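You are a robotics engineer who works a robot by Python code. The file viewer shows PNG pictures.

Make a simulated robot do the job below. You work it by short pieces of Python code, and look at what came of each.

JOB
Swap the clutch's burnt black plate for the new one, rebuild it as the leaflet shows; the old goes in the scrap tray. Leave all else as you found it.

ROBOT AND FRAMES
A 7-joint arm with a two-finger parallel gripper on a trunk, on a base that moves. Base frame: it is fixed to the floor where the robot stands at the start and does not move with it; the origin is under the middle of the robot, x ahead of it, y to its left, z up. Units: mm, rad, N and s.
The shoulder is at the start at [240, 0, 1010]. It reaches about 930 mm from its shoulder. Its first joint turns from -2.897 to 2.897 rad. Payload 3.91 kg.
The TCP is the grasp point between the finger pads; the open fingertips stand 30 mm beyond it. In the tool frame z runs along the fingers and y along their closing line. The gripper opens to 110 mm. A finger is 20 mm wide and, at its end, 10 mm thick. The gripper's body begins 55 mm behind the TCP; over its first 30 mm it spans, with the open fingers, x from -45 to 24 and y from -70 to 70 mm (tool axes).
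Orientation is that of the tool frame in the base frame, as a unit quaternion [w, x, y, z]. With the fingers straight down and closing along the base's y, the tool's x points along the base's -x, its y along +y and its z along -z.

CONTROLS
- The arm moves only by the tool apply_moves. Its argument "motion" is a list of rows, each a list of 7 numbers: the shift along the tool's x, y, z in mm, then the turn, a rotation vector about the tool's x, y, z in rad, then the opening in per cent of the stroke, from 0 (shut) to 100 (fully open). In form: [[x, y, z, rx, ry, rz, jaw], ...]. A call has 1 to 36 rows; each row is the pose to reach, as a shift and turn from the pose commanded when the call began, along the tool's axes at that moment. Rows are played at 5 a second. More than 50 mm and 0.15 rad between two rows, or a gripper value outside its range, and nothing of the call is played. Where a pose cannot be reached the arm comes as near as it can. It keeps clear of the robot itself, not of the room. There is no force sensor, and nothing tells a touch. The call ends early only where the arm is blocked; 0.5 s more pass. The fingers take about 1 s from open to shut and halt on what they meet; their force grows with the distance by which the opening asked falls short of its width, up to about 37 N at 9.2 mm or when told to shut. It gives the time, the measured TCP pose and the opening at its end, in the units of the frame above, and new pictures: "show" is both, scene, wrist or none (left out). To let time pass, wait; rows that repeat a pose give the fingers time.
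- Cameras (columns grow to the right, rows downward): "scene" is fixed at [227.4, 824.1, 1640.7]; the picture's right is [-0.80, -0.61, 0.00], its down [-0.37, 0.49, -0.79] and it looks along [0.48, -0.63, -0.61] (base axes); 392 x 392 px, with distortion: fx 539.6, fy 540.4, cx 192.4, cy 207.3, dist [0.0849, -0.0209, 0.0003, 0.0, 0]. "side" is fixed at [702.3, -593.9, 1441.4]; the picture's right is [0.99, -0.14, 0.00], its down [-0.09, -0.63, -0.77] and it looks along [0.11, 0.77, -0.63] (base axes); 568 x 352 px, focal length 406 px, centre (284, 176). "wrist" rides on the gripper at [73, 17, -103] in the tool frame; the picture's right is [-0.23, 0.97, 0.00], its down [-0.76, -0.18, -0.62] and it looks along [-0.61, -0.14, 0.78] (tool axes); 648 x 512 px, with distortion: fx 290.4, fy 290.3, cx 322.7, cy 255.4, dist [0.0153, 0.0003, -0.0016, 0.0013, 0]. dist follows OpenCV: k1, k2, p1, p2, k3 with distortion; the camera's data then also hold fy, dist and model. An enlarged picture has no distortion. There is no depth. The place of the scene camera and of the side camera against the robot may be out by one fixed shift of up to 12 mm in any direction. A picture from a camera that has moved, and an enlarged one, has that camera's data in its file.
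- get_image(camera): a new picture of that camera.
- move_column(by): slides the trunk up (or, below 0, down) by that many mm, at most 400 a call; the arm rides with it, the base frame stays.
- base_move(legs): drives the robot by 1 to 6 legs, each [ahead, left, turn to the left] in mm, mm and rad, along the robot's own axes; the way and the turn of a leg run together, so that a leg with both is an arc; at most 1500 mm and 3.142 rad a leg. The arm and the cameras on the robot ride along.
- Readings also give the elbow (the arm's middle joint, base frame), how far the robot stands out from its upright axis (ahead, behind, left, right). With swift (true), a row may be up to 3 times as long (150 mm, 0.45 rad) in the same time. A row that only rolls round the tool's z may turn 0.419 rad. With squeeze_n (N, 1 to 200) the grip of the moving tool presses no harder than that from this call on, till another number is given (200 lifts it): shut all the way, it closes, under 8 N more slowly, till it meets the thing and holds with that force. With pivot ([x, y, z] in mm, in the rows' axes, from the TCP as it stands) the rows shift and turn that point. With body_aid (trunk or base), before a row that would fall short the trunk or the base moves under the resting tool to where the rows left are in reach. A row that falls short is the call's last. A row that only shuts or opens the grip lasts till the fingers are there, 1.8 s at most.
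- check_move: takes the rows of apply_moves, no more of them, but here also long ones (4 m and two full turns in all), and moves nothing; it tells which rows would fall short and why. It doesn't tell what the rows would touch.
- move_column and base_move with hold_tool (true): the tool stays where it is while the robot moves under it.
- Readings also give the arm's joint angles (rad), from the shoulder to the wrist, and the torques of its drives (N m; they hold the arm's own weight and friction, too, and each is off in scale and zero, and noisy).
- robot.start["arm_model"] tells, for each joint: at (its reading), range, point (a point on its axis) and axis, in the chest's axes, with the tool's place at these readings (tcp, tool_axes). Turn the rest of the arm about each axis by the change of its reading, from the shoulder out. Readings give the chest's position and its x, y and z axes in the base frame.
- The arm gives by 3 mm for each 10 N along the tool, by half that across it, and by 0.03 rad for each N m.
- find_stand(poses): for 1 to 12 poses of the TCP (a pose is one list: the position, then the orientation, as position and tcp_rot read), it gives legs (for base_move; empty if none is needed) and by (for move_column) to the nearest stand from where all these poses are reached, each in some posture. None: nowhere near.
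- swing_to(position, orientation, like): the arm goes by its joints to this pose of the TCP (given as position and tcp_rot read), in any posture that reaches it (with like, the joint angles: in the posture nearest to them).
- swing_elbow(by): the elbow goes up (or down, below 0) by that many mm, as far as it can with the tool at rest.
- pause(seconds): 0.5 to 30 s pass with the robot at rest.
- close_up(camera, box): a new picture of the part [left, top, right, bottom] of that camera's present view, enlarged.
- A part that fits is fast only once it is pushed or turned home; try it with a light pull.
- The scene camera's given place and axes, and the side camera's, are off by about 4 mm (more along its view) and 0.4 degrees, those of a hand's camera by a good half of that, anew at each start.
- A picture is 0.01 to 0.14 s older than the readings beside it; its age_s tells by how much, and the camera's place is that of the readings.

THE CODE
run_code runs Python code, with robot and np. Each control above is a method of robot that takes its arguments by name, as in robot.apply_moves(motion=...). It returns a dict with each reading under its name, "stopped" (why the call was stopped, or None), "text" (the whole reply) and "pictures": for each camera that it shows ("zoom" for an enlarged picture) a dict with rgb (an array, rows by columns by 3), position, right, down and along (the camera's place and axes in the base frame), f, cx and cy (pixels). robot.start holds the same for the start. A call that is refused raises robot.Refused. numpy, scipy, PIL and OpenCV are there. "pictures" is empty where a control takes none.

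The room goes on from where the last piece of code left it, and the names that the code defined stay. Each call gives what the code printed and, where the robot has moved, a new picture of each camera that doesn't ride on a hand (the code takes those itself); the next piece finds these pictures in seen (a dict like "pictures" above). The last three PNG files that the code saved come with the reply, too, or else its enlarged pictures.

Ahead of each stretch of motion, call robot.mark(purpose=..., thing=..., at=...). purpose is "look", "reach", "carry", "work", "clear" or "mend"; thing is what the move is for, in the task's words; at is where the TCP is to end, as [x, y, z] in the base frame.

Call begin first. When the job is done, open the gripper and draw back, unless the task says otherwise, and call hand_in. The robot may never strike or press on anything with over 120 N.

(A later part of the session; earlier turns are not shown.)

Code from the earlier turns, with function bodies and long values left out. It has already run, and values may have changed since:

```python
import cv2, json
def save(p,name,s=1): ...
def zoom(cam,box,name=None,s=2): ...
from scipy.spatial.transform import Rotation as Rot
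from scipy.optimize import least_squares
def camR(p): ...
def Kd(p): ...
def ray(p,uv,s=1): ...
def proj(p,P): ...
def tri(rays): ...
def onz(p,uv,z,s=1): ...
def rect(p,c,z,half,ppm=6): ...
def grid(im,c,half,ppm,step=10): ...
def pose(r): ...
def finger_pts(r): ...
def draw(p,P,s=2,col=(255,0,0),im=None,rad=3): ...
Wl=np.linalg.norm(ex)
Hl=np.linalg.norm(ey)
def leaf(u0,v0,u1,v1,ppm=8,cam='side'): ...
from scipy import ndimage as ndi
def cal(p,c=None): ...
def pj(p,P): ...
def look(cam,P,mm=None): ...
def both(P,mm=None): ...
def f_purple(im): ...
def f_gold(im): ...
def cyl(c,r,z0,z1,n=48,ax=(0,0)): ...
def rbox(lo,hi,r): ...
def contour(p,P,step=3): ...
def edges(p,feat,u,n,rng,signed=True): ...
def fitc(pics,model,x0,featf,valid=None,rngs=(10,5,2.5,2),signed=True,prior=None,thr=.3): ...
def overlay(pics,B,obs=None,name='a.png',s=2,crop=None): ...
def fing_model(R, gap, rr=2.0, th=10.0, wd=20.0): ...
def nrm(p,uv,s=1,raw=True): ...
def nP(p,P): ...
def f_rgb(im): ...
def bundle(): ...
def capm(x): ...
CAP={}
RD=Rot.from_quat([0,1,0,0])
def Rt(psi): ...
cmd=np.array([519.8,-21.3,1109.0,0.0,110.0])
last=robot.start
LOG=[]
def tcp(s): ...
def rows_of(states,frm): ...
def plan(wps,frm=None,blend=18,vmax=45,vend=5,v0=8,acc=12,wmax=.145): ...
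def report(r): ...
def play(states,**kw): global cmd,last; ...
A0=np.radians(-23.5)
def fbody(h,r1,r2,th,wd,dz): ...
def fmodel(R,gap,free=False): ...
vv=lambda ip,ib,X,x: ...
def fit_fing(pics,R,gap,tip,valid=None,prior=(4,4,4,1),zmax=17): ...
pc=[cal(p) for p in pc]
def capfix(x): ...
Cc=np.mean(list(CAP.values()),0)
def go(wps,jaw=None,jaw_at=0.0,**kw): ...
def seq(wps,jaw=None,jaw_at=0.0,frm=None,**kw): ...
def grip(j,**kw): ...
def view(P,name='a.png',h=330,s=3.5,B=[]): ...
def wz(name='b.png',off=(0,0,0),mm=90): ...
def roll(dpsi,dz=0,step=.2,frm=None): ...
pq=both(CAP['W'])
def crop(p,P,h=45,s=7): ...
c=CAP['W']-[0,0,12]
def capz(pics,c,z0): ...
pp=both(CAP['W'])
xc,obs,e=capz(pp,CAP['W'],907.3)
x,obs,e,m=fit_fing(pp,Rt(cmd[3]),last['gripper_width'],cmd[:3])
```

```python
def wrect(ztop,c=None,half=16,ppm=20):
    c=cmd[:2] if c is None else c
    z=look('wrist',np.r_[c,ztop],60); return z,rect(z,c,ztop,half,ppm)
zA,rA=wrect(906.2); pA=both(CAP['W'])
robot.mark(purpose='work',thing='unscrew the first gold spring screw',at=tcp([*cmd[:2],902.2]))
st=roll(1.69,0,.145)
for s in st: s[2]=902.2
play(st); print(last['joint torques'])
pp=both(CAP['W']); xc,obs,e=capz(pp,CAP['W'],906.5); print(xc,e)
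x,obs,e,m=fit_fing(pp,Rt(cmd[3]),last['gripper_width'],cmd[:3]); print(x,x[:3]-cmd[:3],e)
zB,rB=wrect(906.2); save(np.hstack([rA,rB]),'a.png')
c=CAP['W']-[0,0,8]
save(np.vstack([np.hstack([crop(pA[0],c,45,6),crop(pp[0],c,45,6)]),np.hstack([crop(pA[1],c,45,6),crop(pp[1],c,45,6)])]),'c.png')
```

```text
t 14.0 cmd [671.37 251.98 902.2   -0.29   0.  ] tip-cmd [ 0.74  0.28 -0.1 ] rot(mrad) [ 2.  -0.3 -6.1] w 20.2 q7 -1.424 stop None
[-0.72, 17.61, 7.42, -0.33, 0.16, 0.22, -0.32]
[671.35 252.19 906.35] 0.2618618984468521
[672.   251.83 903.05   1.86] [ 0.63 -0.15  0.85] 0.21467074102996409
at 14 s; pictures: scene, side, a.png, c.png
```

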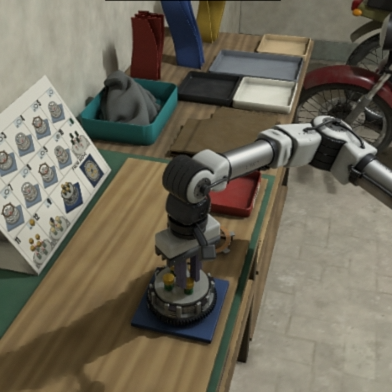

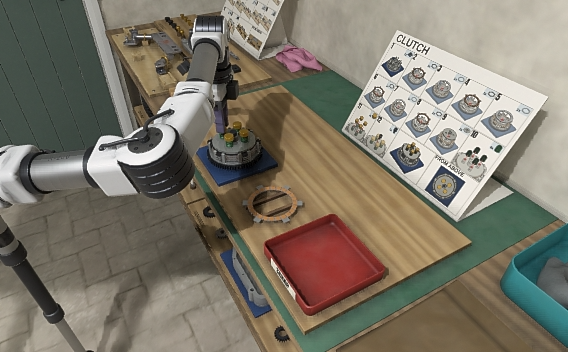

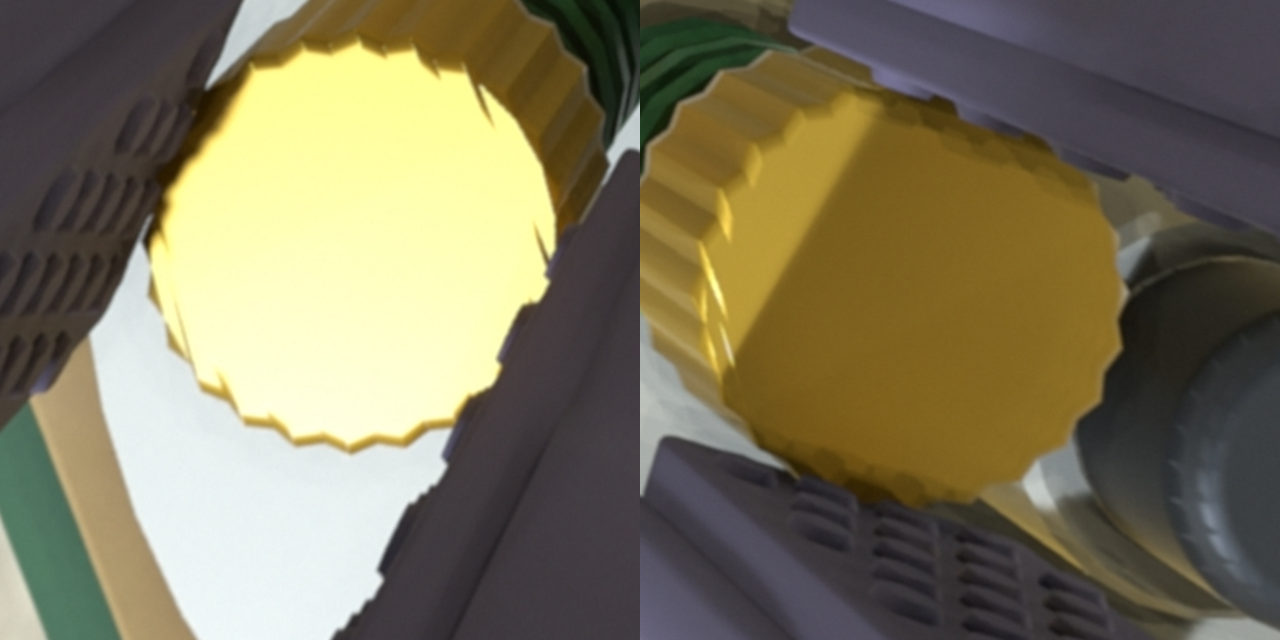

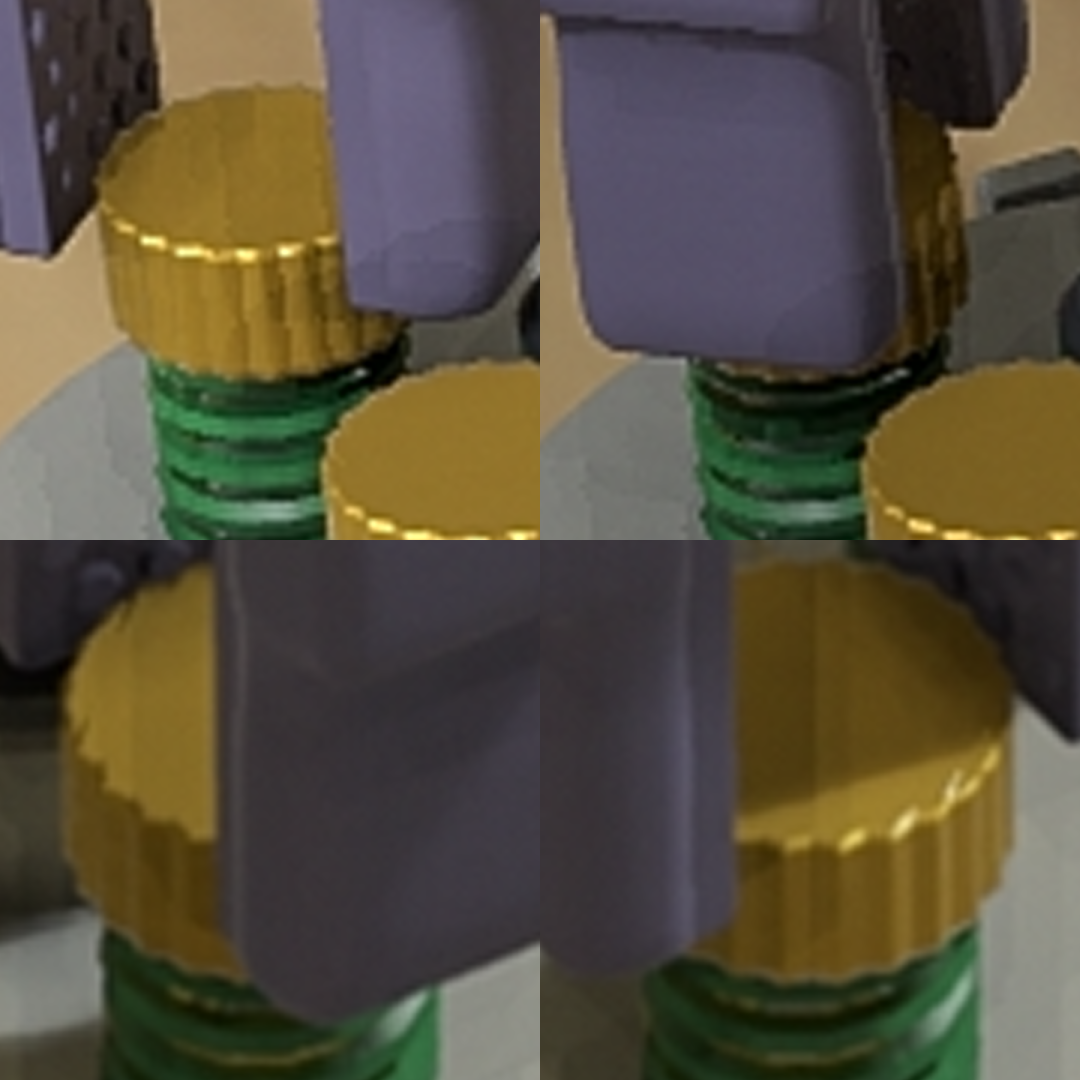

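```python
def phase(z,c,ztop,a0=None,a1=None,show=False):
    "ridge phase (deg, mod 15) from the far rim of a head in a wrist picture"
    d=np.array(c[:2])-z['position'][:2]; am=np.arctan2(d[1],d[0])
    A=am+np.radians(np.arange(-55,55,.5)); Rr=np.arange(7,15,.04); c=np.array(c[:2],float)
    for it in range(3):
        P=np.stack([c[0]+Rr[None]*np.cos(A)[:,None],c[1]+Rr[None]*np.sin(A)[:,None],np.full((len(A),len(Rr)),ztop)],-1)
        u=pj(z,P.reshape(-1,3)); G=ndi.map_coordinates(f_gold(z['rgb']),[u[:,1],u[:,0]],order=1).reshape(len(A),-1)
        g=-ndi.gaussian_filter1d(G,3,axis=1,order=1); r=Rr[g.argmax(1)]
        M=np.stack([np.cos(A),np.sin(A),np.cos(24*A),np.sin(24*A)],1)
        s=least_squares(lambda k:M@k+10.75-r,np.zeros(4),loss='cauchy',f_scale=.15).x; c+=s[:2]
    return np.degrees(np.arctan2(s[3],s[2]))/24,np.hypot(s[2],s[3]),c
print('A',phase(zA,CAP['W'],906.2)); print('B',phase(zB,CAP['W'],906.2))
ims=[]
for k in 'NS':
    z=look('wrist',CAP[k],60); print(k,phase(z,CAP[k],906.2)); ims.append(rect(z,CAP[k],906.2,16,20))
save(np.hstack(ims),'a.png')
for c_,r_ in LOG: print(c_,r_['joint torques'],r_['tcp_rot'],r_['joint angles'])
```

```text
A (np.float64(-2.3080351739554046), np.float64(0.14827308760386199), array([673.23, 256.28]))
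B (np.float64(1.3106528189742919), np.float64(0.1540988619321359), array([668.61, 253.36]))
N (np.float64(7.016785840922055), np.float64(0.9038351927403205), array([708.33, 266.72]))
S (np.float64(-0.4447947191444181), np.float64(1.219688764121236), array([685.78, 217.56]))
[671.21 252.25 916.    -3.55  34.  ] [-0.39, 17.64, 6.68, -2.57, 0.05, 0.09, 0.07] [0.0, 0.979, -0.205, -0.001] [0.382, 1.922, -1.506, 1.737, -1.213, 1.576, 1.78]
[671.37 251.98 901.6   -3.55   0.  ] [0.49, 16.71, 6.81, -1.68, 0.07, 0.43, 0.04] [0.0, 0.979, -0.205, -0.001] [0.382, 1.904, -1.527, 1.751, -1.234, 1.555, 1.784]
[671.37 251.98 902.2   -1.98   0.  ] [0.13, 17.27, 7.5, -1.39, -0.32, 0.17, -0.03] [-0.003, 0.837, 0.547, 0.0] [0.374, 1.777, -1.417, 1.752, -1.335, 1.677, 0.25]
[671.37 251.98 904.2   -1.98   0.  ] [-0.14, 19.8, 9.39, -1.87, -0.01, 0.2, -0.03] [-0.002, 0.837, 0.547, 0.0] [0.374, 1.778, -1.417, 1.754, -1.335, 1.677, 0.25]
[671.37 251.98 902.2   -0.29   0.  ] [-0.72, 17.61, 7.42, -0.33, 0.16, 0.22, -0.32] [0.0, 0.148, 0.989, 0.001] [0.36, 1.726, -1.372, 1.747, -1.381, 1.737, -1.424]
at 14 s; pictures: a.png
```

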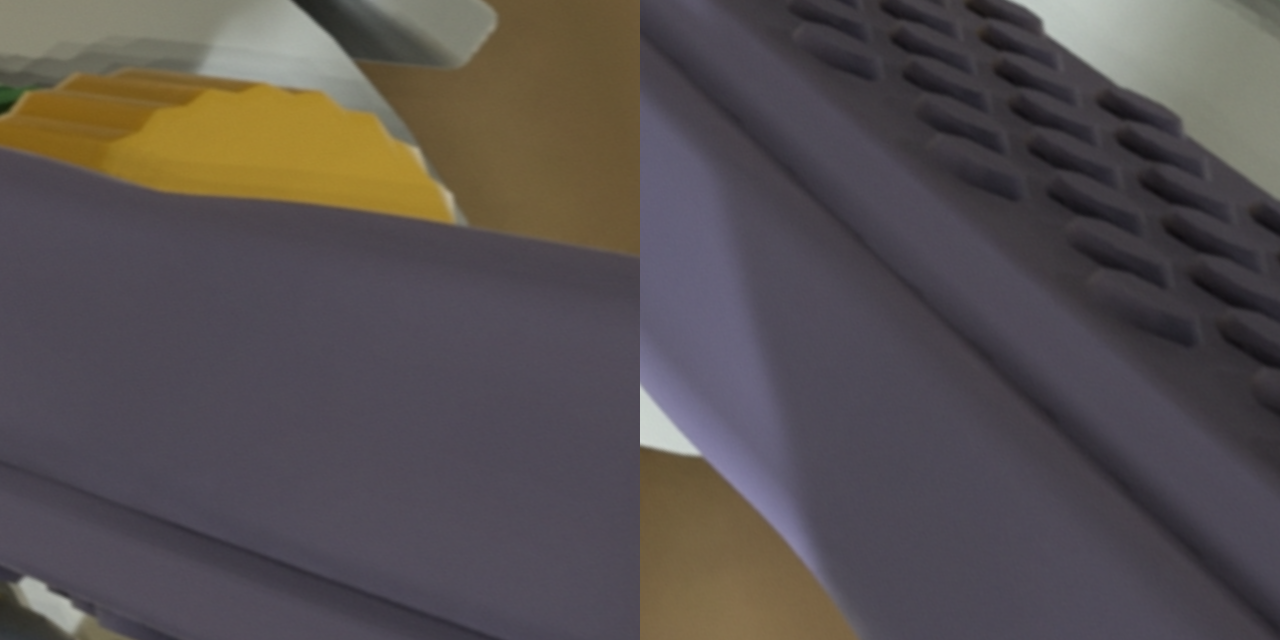

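```python
def unwrap(p,c,span=80):
    d=p['position'][:2]-np.array(c[:2]); am=np.round(np.degrees(np.arctan2(d[1],d[0]))/15)*15
    A=np.radians(am+np.arange(-span,span,.2)); Z=c[2]+np.arange(2,-13,-.1)
    P=np.stack([c[0]+10.8*np.cos(A)[None]+0*Z[:,None],c[1]+10.8*np.sin(A)[None]+0*Z[:,None],Z[:,None]+0*A[None]],-1)
    u=pj(p,P.reshape(-1,3)).reshape(len(Z),len(A),2).astype('f4'); im=cv2.remap(p['rgb'],u[...,0],u[...,1],cv2.INTER_CUBIC)
    im=np.clip(im.astype(float)*1.5,0,255).astype('u1')
    for a in range(-75,76,15): cv2.line(im,(int((a+span)*5),0),(int((a+span)*5),8),(0,255,255),1)
    return im
pn=both(Cc)
save(np.vstack([unwrap(pc[1],CAP['W']),unwrap(pq[1],CAP['W']),unwrap(pn[1],CAP['W']),unwrap(pc[1],CAP['N']),unwrap(pn[1],CAP['N']),unwrap(pc[1],CAP['S'])]),'a.png',1.3)
```

```text
at 14 s; pictures: a.png
```

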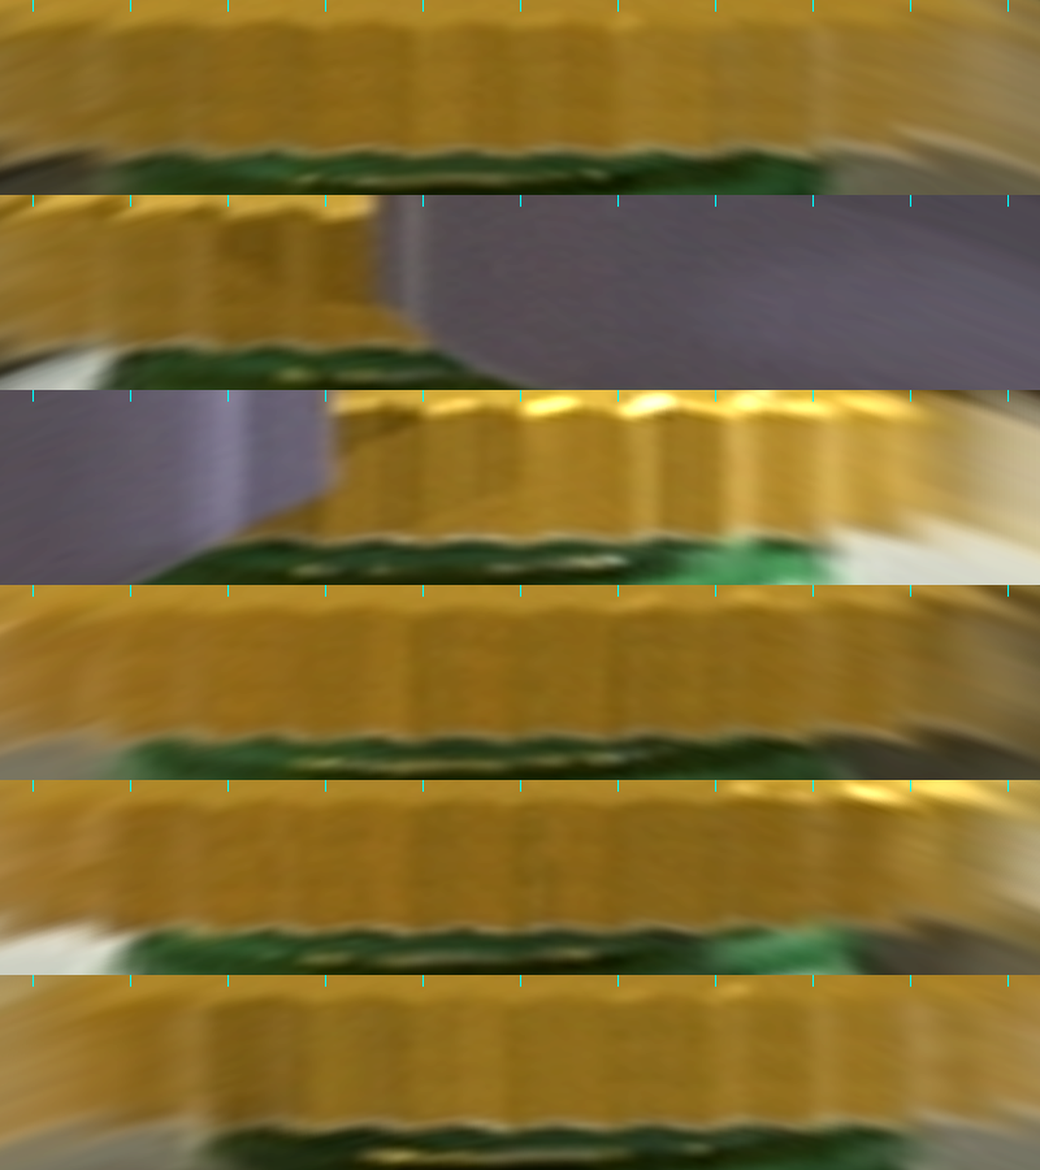

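```python
save(leaf(Wl*0.02,Hl*0.72,Wl*0.21,Hl*0.97,13,'scene'),'a.png')
zoom('side',[235,0,329,58],'b.png')
save(leaf(Wl*0.78,Hl*0.38,Wl*0.99,Hl*0.69,10,'side'),'c.png')
```

```text
at 14 s; pictures: a.png, b.png, c.png
```

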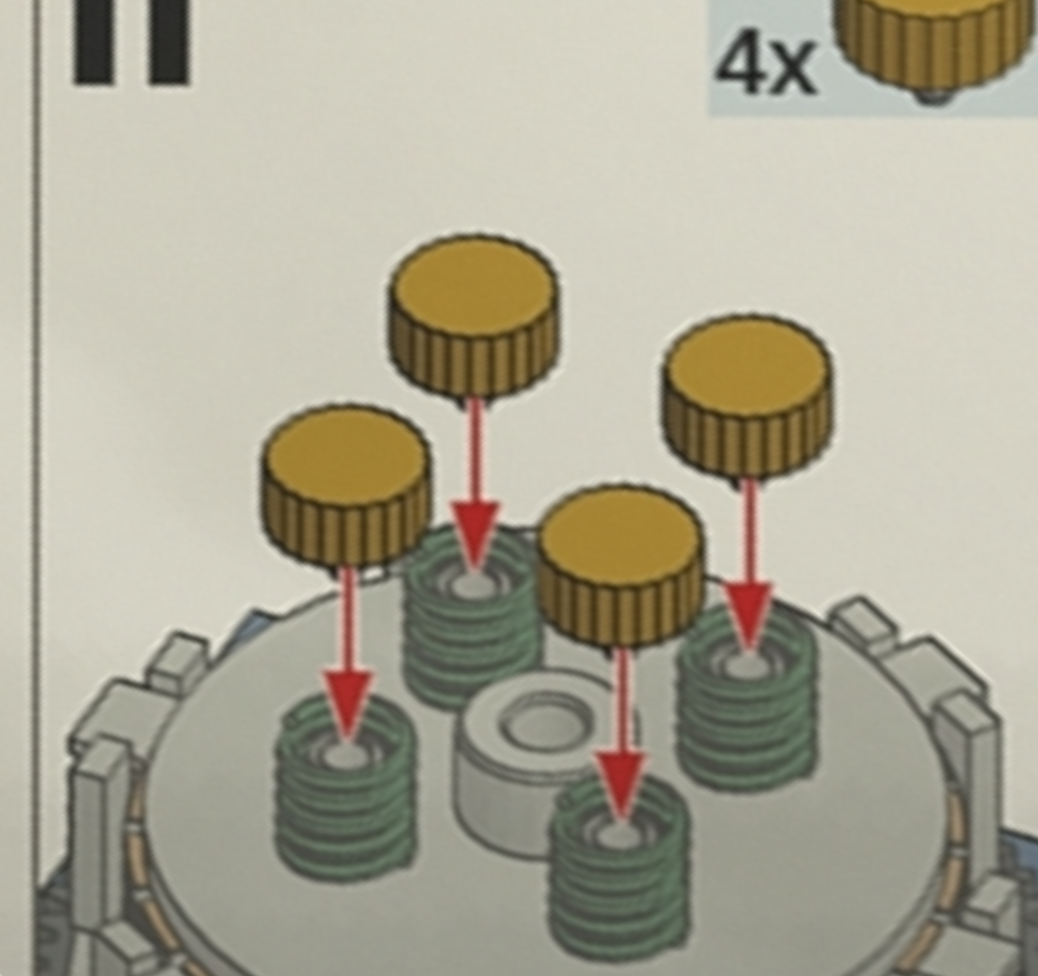

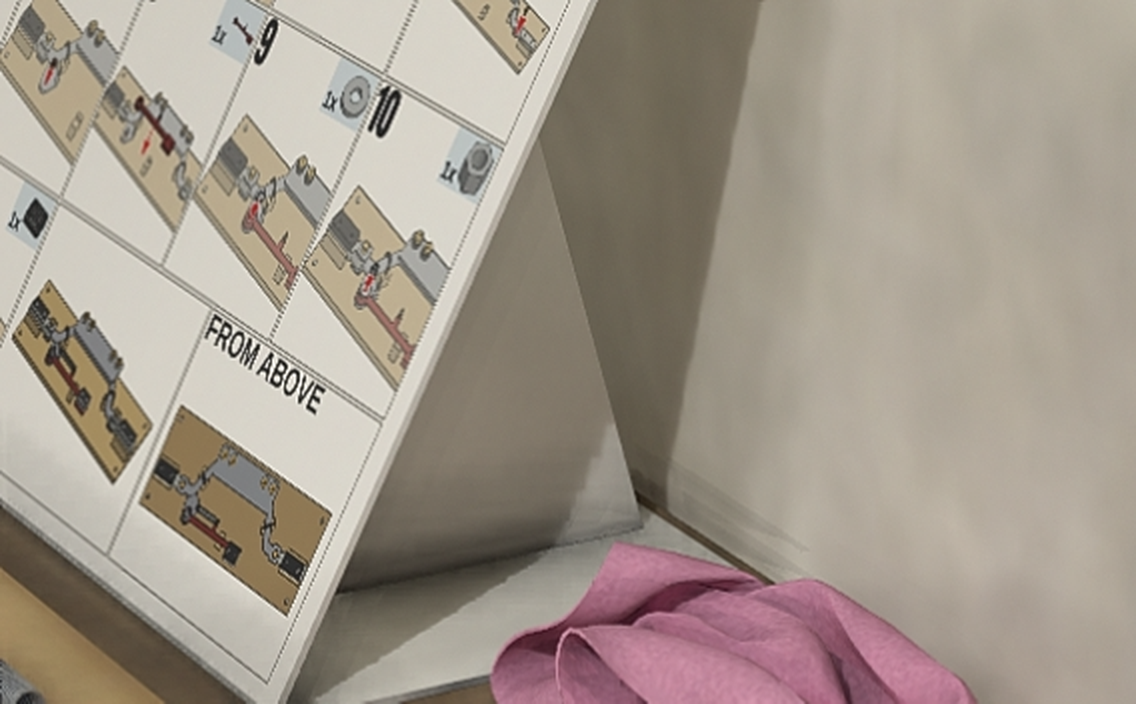

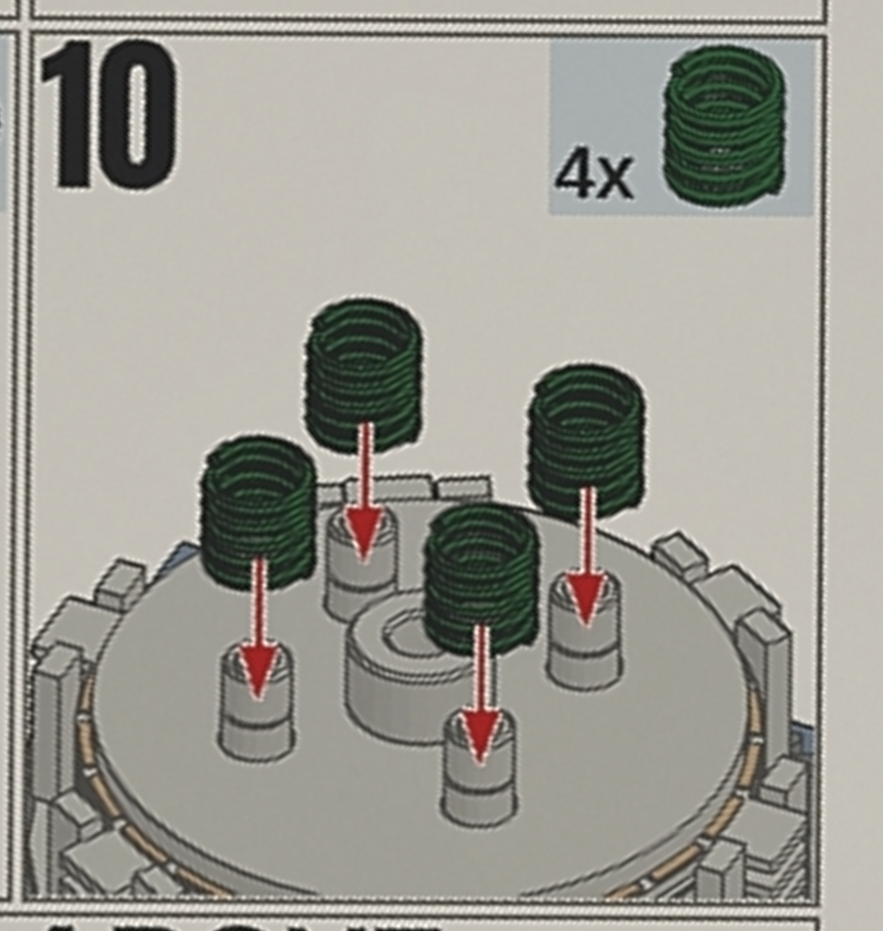

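```python
robot.mark(purpose='reach',thing='first gold spring screw, deeper grip',at=tcp([671.0,252.1,897]))
a=cmd.copy(); a[4]=30
b=np.array([671.0,252.1,897,A0,30])
play([a,(a+b)/2,b,np.r_[b[:4],0]]); print(last['joint torques'])
z0=last['position'][2]
robot.mark(purpose='work',thing='pull the first gold spring screw out',at=tcp(cmd+[0,0,5,0,0]))
for k in range(2):
    play([cmd+[0,0,1.25,0,0],cmd+[0,0,2.5,0,0]]); print(last['joint torques'],last['position'][2]-z0)
    if last['position'][2]-z0>1.5: break
pp=both(CAP['W']); xc,obs,e=capz(pp,CAP['W'],906.3+last['position'][2]-z0); print(xc,e)
overlay(pp,capfix(CAP['W'])+capfix(CAP['N']),obs,'a.png',3,(CAP['W'],330))
```

```text
t 16.1 cmd [671.   252.1  897.    -0.41   0.  ] tip-cmd [ 0.37  1.25 -0.7 ] rot(mrad) [ 1.6 -2.4 -0.7] w 20.1 q7 -1.306 stop None
[-0.4, 17.47, 7.35, -0.6, 0.1, 0.33, 0.0]
t 16.8 cmd [671.   252.1  899.5   -0.41   0.  ] tip-cmd [ 0.31  1.26 -3.1 ] rot(mrad) [ 2.  -0.4 -0.7] w 20.1 q7 -1.306 stop None
[-0.24, 20.3, 10.16, -1.83, -0.11, 0.1, -0.03] 0.10000000000002274
t 17.4 cmd [671.   252.1  902.    -0.41   0.  ] tip-cmd [ 0.32  1.32 -5.6 ] rot(mrad) [ 3.9 -0.8  1.2] w 20.1 q7 -1.307 stop None
[-0.57, 22.66, 12.18, -2.5, -0.31, 0.01, 0.07] 0.10000000000002274
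[671.3  252.18 906.42] 0.2558362565654305
at 17 s; pictures: scene, side, a.png
```

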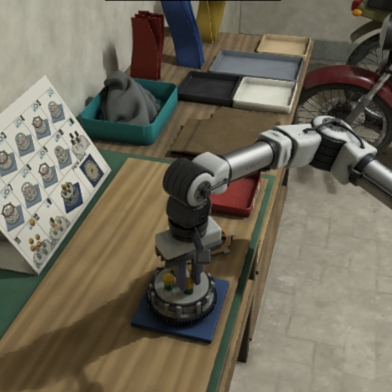

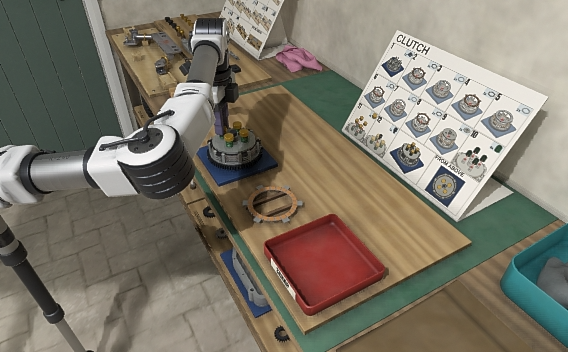

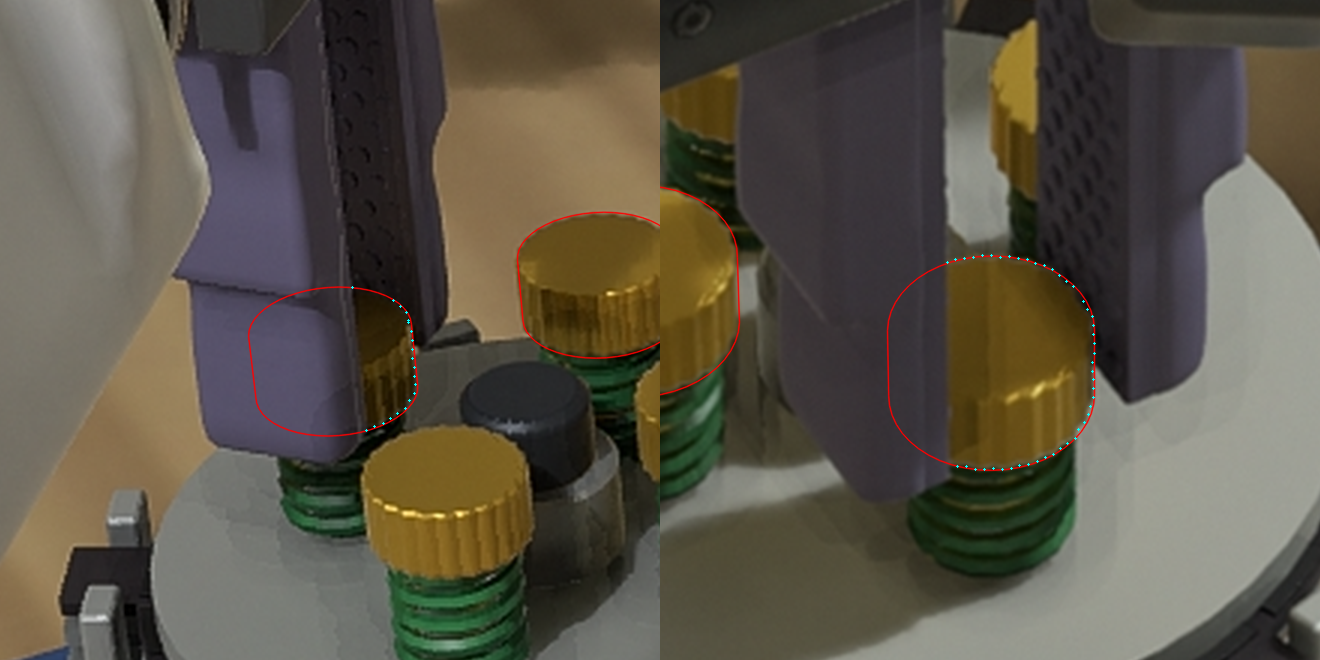

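```python
for k in range(2):
    play([cmd+[0,0,1.75,0,0]]); print(last['joint torques'],last['position'][2]-z0)
    if last['position'][2]-z0>1.5: break
pp=both(CAP['W']); xc,obs,e=capz(pp,CAP['W'],906.3+last['position'][2]-z0); print(xc,e)
overlay(pp,capfix(CAP['W'])+capfix(CAP['N']),obs,'a.png',3,(CAP['W'],330))
```

```text
t 17.8 cmd [671.   252.1  903.75  -0.41   0.  ] tip-cmd [ 0.27  1.27 -7.35] rot(mrad) [-1.1  4.3  1.2] w 20.1 q7 -1.307 stop None
[-0.46, 23.85, 14.24, -3.19, -0.36, -0.09, 0.03] 0.10000000000002274
t 18.5 cmd [671.   252.1  905.5   -0.41   0.  ] tip-cmd [-0.52  0.22 -7.  ] rot(mrad) [0.8 3.9 1.2] w 20.2 q7 -1.309 stop None
[0.18, 24.46, 15.64, -3.07, -0.43, -0.19, 0.11] 2.2000000000000455
[671.32 252.16 907.34] 0.23970114176402235
at 18 s; pictures: scene, side, a.png
```

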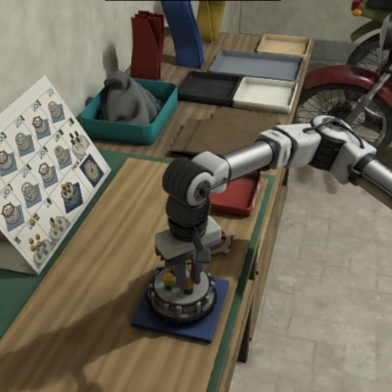

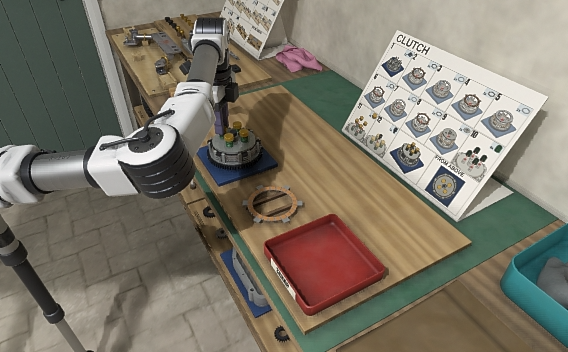

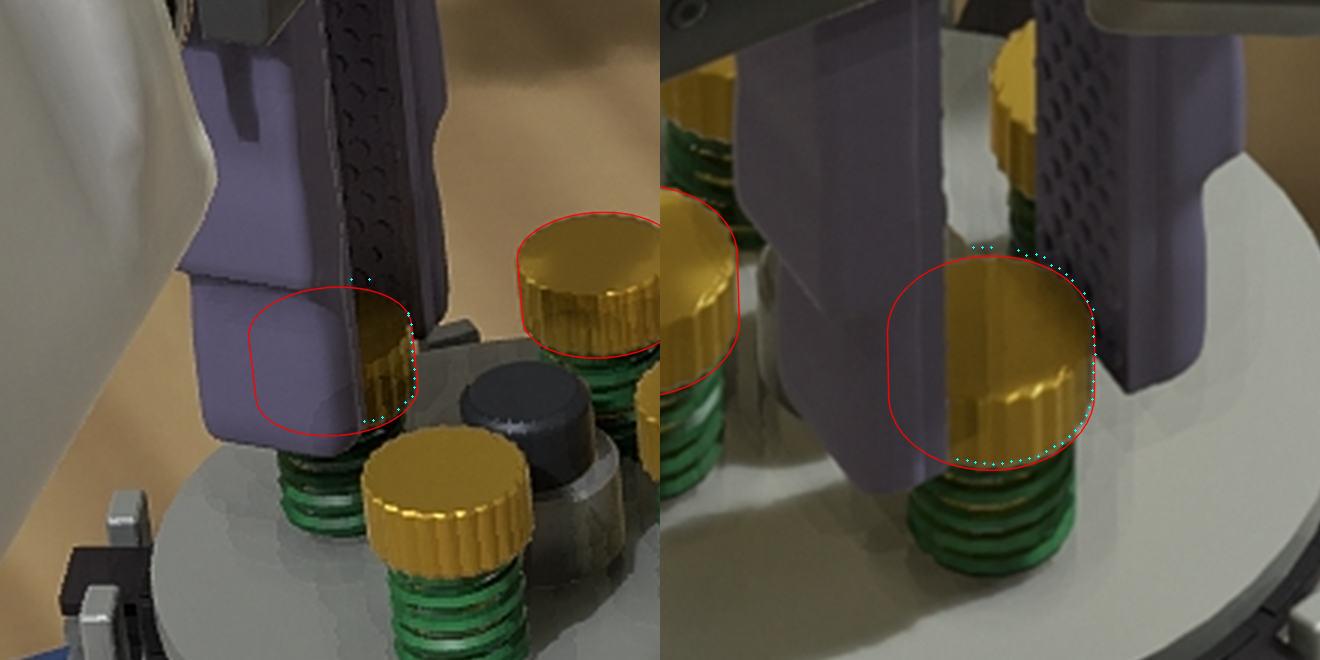

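```python
pA=both(Cc)
robot.mark(purpose='work',thing='loosen the first gold spring screw',at=tcp([*cmd[:2],897.5]))
a=cmd.copy(); a[2]=897.5
play([(cmd+a)/2,a]+roll(.39,0,.1,a)); print(last['joint torques'])
pB=both(Cc)
save(np.vstack([unwrap(pc[1],CAP['W']),unwrap(pA[1],CAP['W']),unwrap(pB[1],CAP['W'])]),'a.png',1.3)
x,obs,e,m=fit_fing(pB,Rt(cmd[3]),last['gripper_width'],cmd[:3]); print(x,x[:3]-cmd[:3],e)
z=wz()
```

```text
t 20.0 cmd [671.   252.1  897.5   -0.02   0.  ] tip-cmd [-0.04 -0.04  1.  ] rot(mrad) [ 2.  -2.   0.2] w 20.5 q7 -1.698 stop None
[0.1, 16.82, 7.45, -0.59, 0.33, 0.5, -0.09]
[671.42 251.99 899.45   1.95] [ 0.42 -0.11  1.95] 0.19555170226380644
at 20 s; pictures: scene, side, a.png, b.png
```

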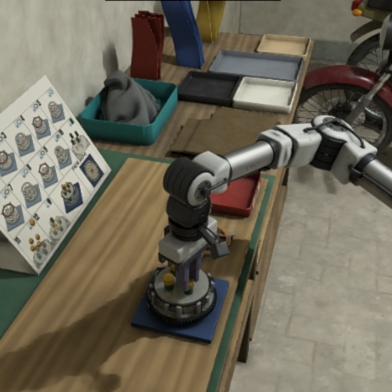

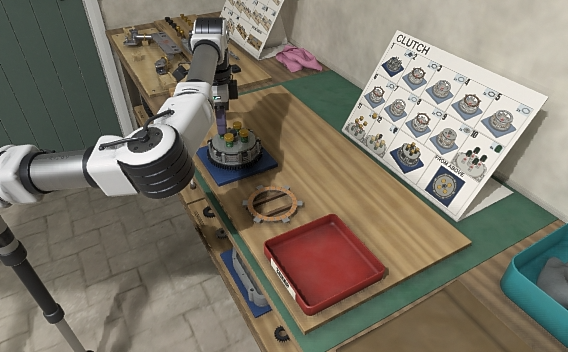

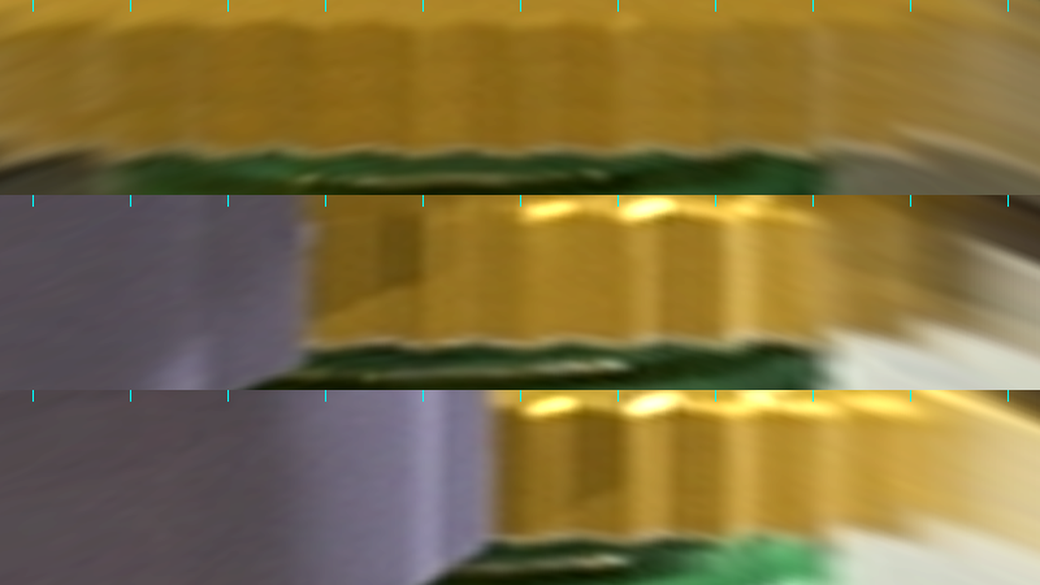

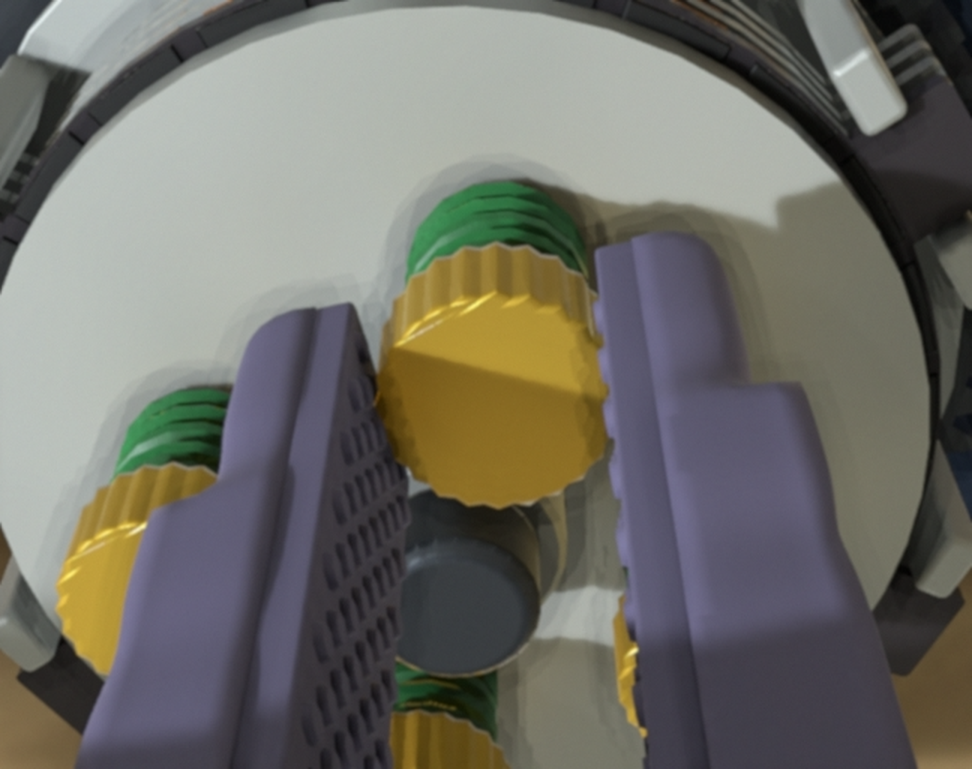

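```python
play(roll(-.39,0,.1)); print(last['joint torques'])
pA=both(Cc)
save(np.vstack([unwrap(pc[1],CAP['W']),unwrap(pB[1],CAP['W']),unwrap(pA[1],CAP['W'])]),'a.png',1.3)
x,obs,e,m=fit_fing(pA,Rt(cmd[3]),last['gripper_width'],cmd[:3]); print(x,x[:3]-cmd[:3],e)
z=wz(mm=60)
```

```text
t 21.1 cmd [671.   252.1  897.5   -0.41   0.  ] tip-cmd [-1.12  1.21  0.2 ] rot(mrad) [ 3.5 -2.8  7.5] w 20.3 q7 -1.321 stop None
[1.33, 17.25, 6.26, -1.68, -0.07, 0.47, 0.32]
[670.33 252.57 898.73   0.55] [-0.67  0.47  1.23] 0.19688651318965092
at 21 s; pictures: scene, side, a.png, b.png
```

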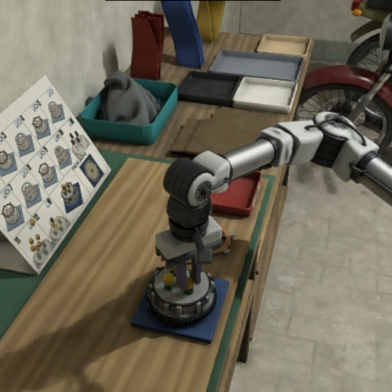

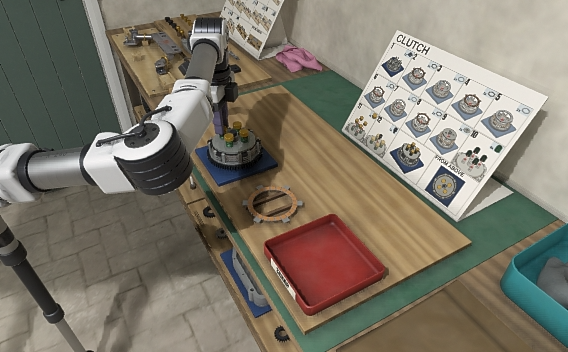

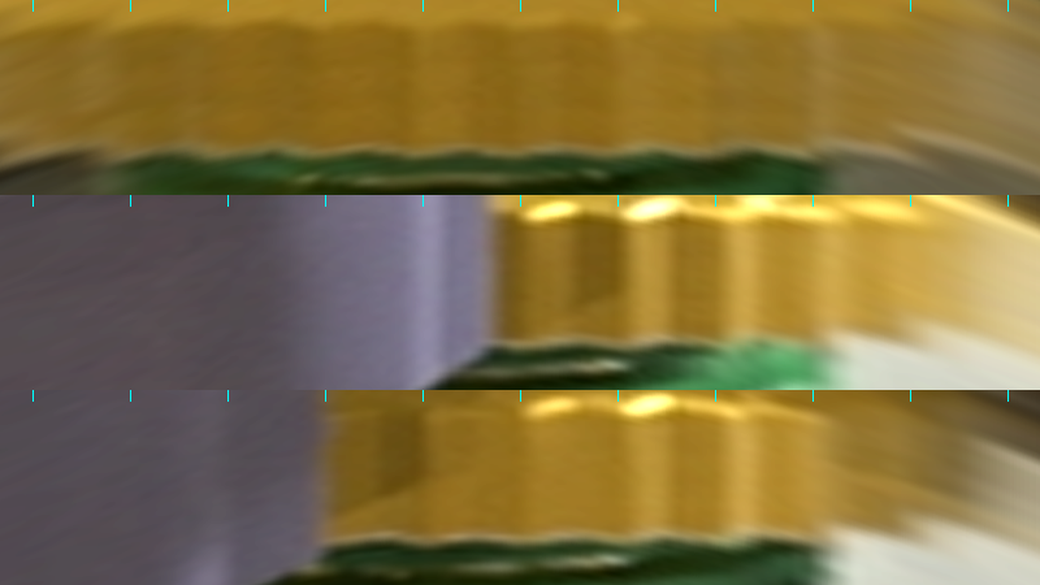

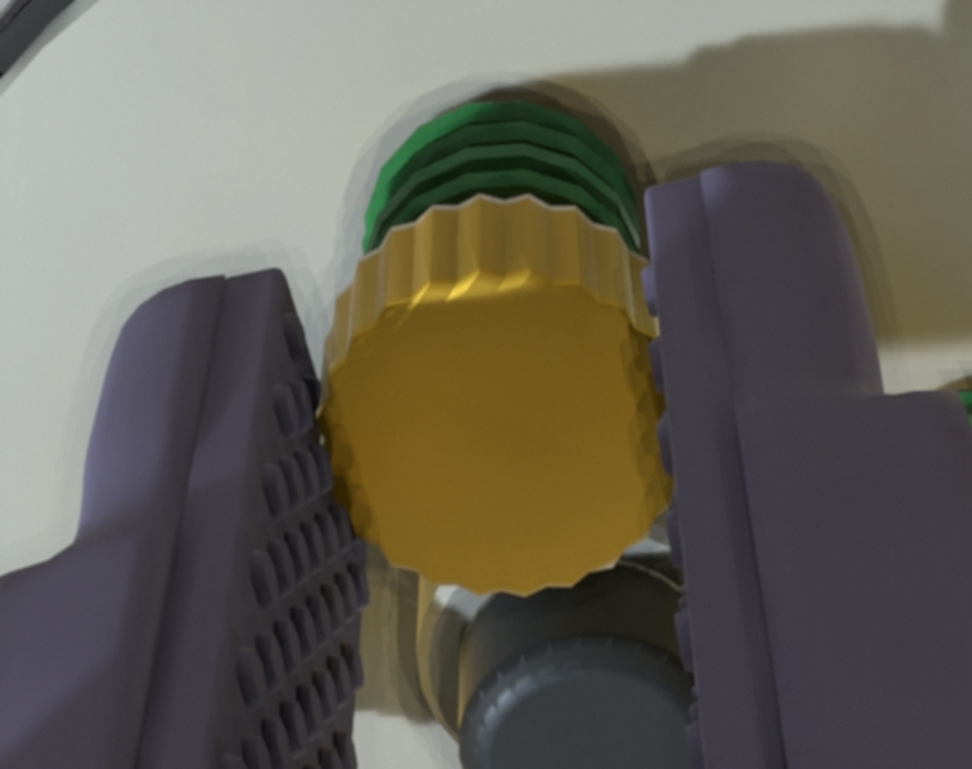

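```python
# states now: x,y,z (tip centre), yaw, opening, lean
def Rs(s): return Rot.from_rotvec([0,0,s[3]])*Rot.from_rotvec([0,-s[5],0])*RD
def tcp(s):
    s=np.r_[s,np.zeros(6-len(s))]; return [round(float(v),1) for v in s[:3]-Rs(s).apply([0,0,30])]
def tcpx(s): return s[:3]-Rs(s).apply([0,0,30])
cmd=np.r_[cmd,0.]
def rows_of(states,frm):
    R=Rs(frm).inv(); out=[]; prev=np.zeros(3)
    for s in states:
        v=(R*Rs(s)).as_rotvec(); a=np.linalg.norm(v)
        if a>1e-6:
            v2=v*(a-2*np.pi)/a
            if np.linalg.norm(v2-prev)<np.linalg.norm(v-prev): v=v2
        prev=v
        out.append([*map(float,R.apply(tcpx(s)-tcpx(frm))),*map(float,v),float(np.clip(s[4]/1.1,0,100))])
    return out
def plan(wps,frm=None,blend=18,vmax=42,vend=5,v0=8,acc=12,wmax=.143):
    frm=cmd if frm is None else frm
    W=[np.array(frm,float)]+[np.array(w,float) for w in wps]; pts=[W[0]]
    for i in range(1,len(W)-1):
        a,b,c=W[i-1:i+2]; la=max(np.linalg.norm((b-a)[:3]),1e-6); lc=max(np.linalg.norm((c-b)[:3]),1e-6)
        bl=blend[i-1] if np.ndim(blend) else blend
        p=b+(a-b)*min(.5,bl/la); q=b+(c-b)*min(.5,bl/lc)
        pts+=[(1-t)**2*p+2*t*(1-t)*b+t*t*q for t in np.linspace(0,1,12)]
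    pts.append(W[-1]); D=[pts[0]]
    for a,b in zip(pts,pts[1:]):
        n=int(max(np.linalg.norm((b-a)[:3])/.25,np.hypot(b[3]-a[3],b[5]-a[5])/.003,1)); D+=[a+(b-a)*(k+1)/n for k in range(n)]
    D=np.array(D); dD=np.diff(D,axis=0); ds=np.maximum(np.maximum(np.linalg.norm(dD[:,:3],axis=1),np.hypot(dD[:,3],dD[:,5])*vmax/wmax),1e-6)
    S=np.r_[0,np.cumsum(ds)]; sm=(S[1:]+S[:-1])/2
    v=np.minimum(vmax,np.minimum(np.sqrt(v0**2+2*acc*sm),np.sqrt(vend**2+2*acc*.5*(S[-1]-sm))))
    T=np.r_[0,np.cumsum(ds/v)]; n=max(1,int(np.ceil(T[-1])))
    return [np.array([np.interp(T[-1]*(k+1)/n,T,D[:,j]) for j in range(6)]) for k in range(n)]
def seq(wps,jaw=None,jaw_at=0.0,frm=None,**kw):
    "wps: x,y,z,yaw[,lean]"
    frm=cmd if frm is None else frm
    st=plan([[*w[:4],frm[4],w[4] if len(w)>4 else 0.] for w in wps],frm=frm,**kw)
    if jaw is not None:
        for s in st[min(len(st)-1,int(jaw_at*len(st))):]: s[4]=jaw
    return st
def J(s,j): s=np.array(s,float); s[4]=j; return s
def D3(s,dx=0,dy=0,dz=0,dpsi=0): return np.array(s,float)+[dx,dy,dz,dpsi,0,0]
def report(r):
    p,R=pose(r); tip=p+R.apply([0,0,30]); dr=(R*Rs(cmd).inv()).as_rotvec()
    print('t %.1f'%r['time_s'],'cmd',cmd,'tip-cmd',tip-cmd[:3],'rot(mrad)',np.round(dr*1e3,1),'w',r['gripper_width'],'q7',r['joint angles'][6],'tq',r['joint torques'],'stop',r['stopped'])
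def roll(dpsi,dz=0,step=.145,frm=None):
    frm=cmd if frm is None else frm; n=int(np.ceil(abs(dpsi)/step))
    return [D3(frm,dz=dz*(k+1)/n,dpsi=dpsi*(k+1)/n) for k in range(n)]
PSV=A0+np.pi/4; LEAN=np.pi/4
def vpose(apex,psi=None):
    psi=PSV if psi is None else psi
    s=np.array([0,0,0,psi,0,LEAN]); return [*(np.array(apex)-Rs(s).apply([10,0,0])),psi,LEAN]
a=J(cmd,28)
st=[a]+seq([[*cmd[:2],922,cmd[3]],vpose([*Cc[:2],928]),vpose([*Cc[:2],911])],jaw=24,jaw_at=.5,frm=a,blend=10)
print(len(st),robot.check_move(motion=rows_of(st,cmd))['text'])
robot.mark(purpose='reach',thing='black centre pin of the clutch',at=tcp(st[-1]))
play(st)
def fing2(pics,gap=None,zmax=12,tip=None):
    R=Rs(cmd); m=fmodel(R,last['gripper_width']+1.2 if gap is None else gap); tip=cmd[:3] if tip is None else tip
    zt=R.apply([0,0,1]); v=lambda ip,ib,X,x:((X-x[:3])@zt>-17)
    x,obs,e=fitc(pics,m,[*tip,0],f_purple,v,rngs=(8,4,3),prior=(4,4,4,1))
    x,obs,e=fitc(pics,m,x,f_rgb,v,rngs=(1.5,1.25),signed=False,prior=(4,4,4,1),thr=.15)
    print('fingers',x,'off',x[:3]-cmd[:3],'e %.2f'%e); return x,obs,m(x)
pp=both(Cc); x,obs,B=fing2(pp); overlay(pp,B,obs,'a.png',3.2,(Cc+[0,0,5],350))
z=wz(off=(-7,-3,-12),mm=90)
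```

```text
14 every row is in reach
t 24.7 cmd [703.47 243.51 918.07   0.38  24.     0.79] tip-cmd [ 0.37 -0.06  0.21] rot(mrad) [-0.5  0.1 -1. ] w 23.8 q7 -1.744 tq [0.04, 13.63, 7.04, -1.79, -0.78, -0.24, 0.07] stop None
fingers [703.38 242.79 919.77   1.23] off [-0.09 -0.71  1.7 ] e 0.20
at 25 s; pictures: scene, side, a.png, b.png
```

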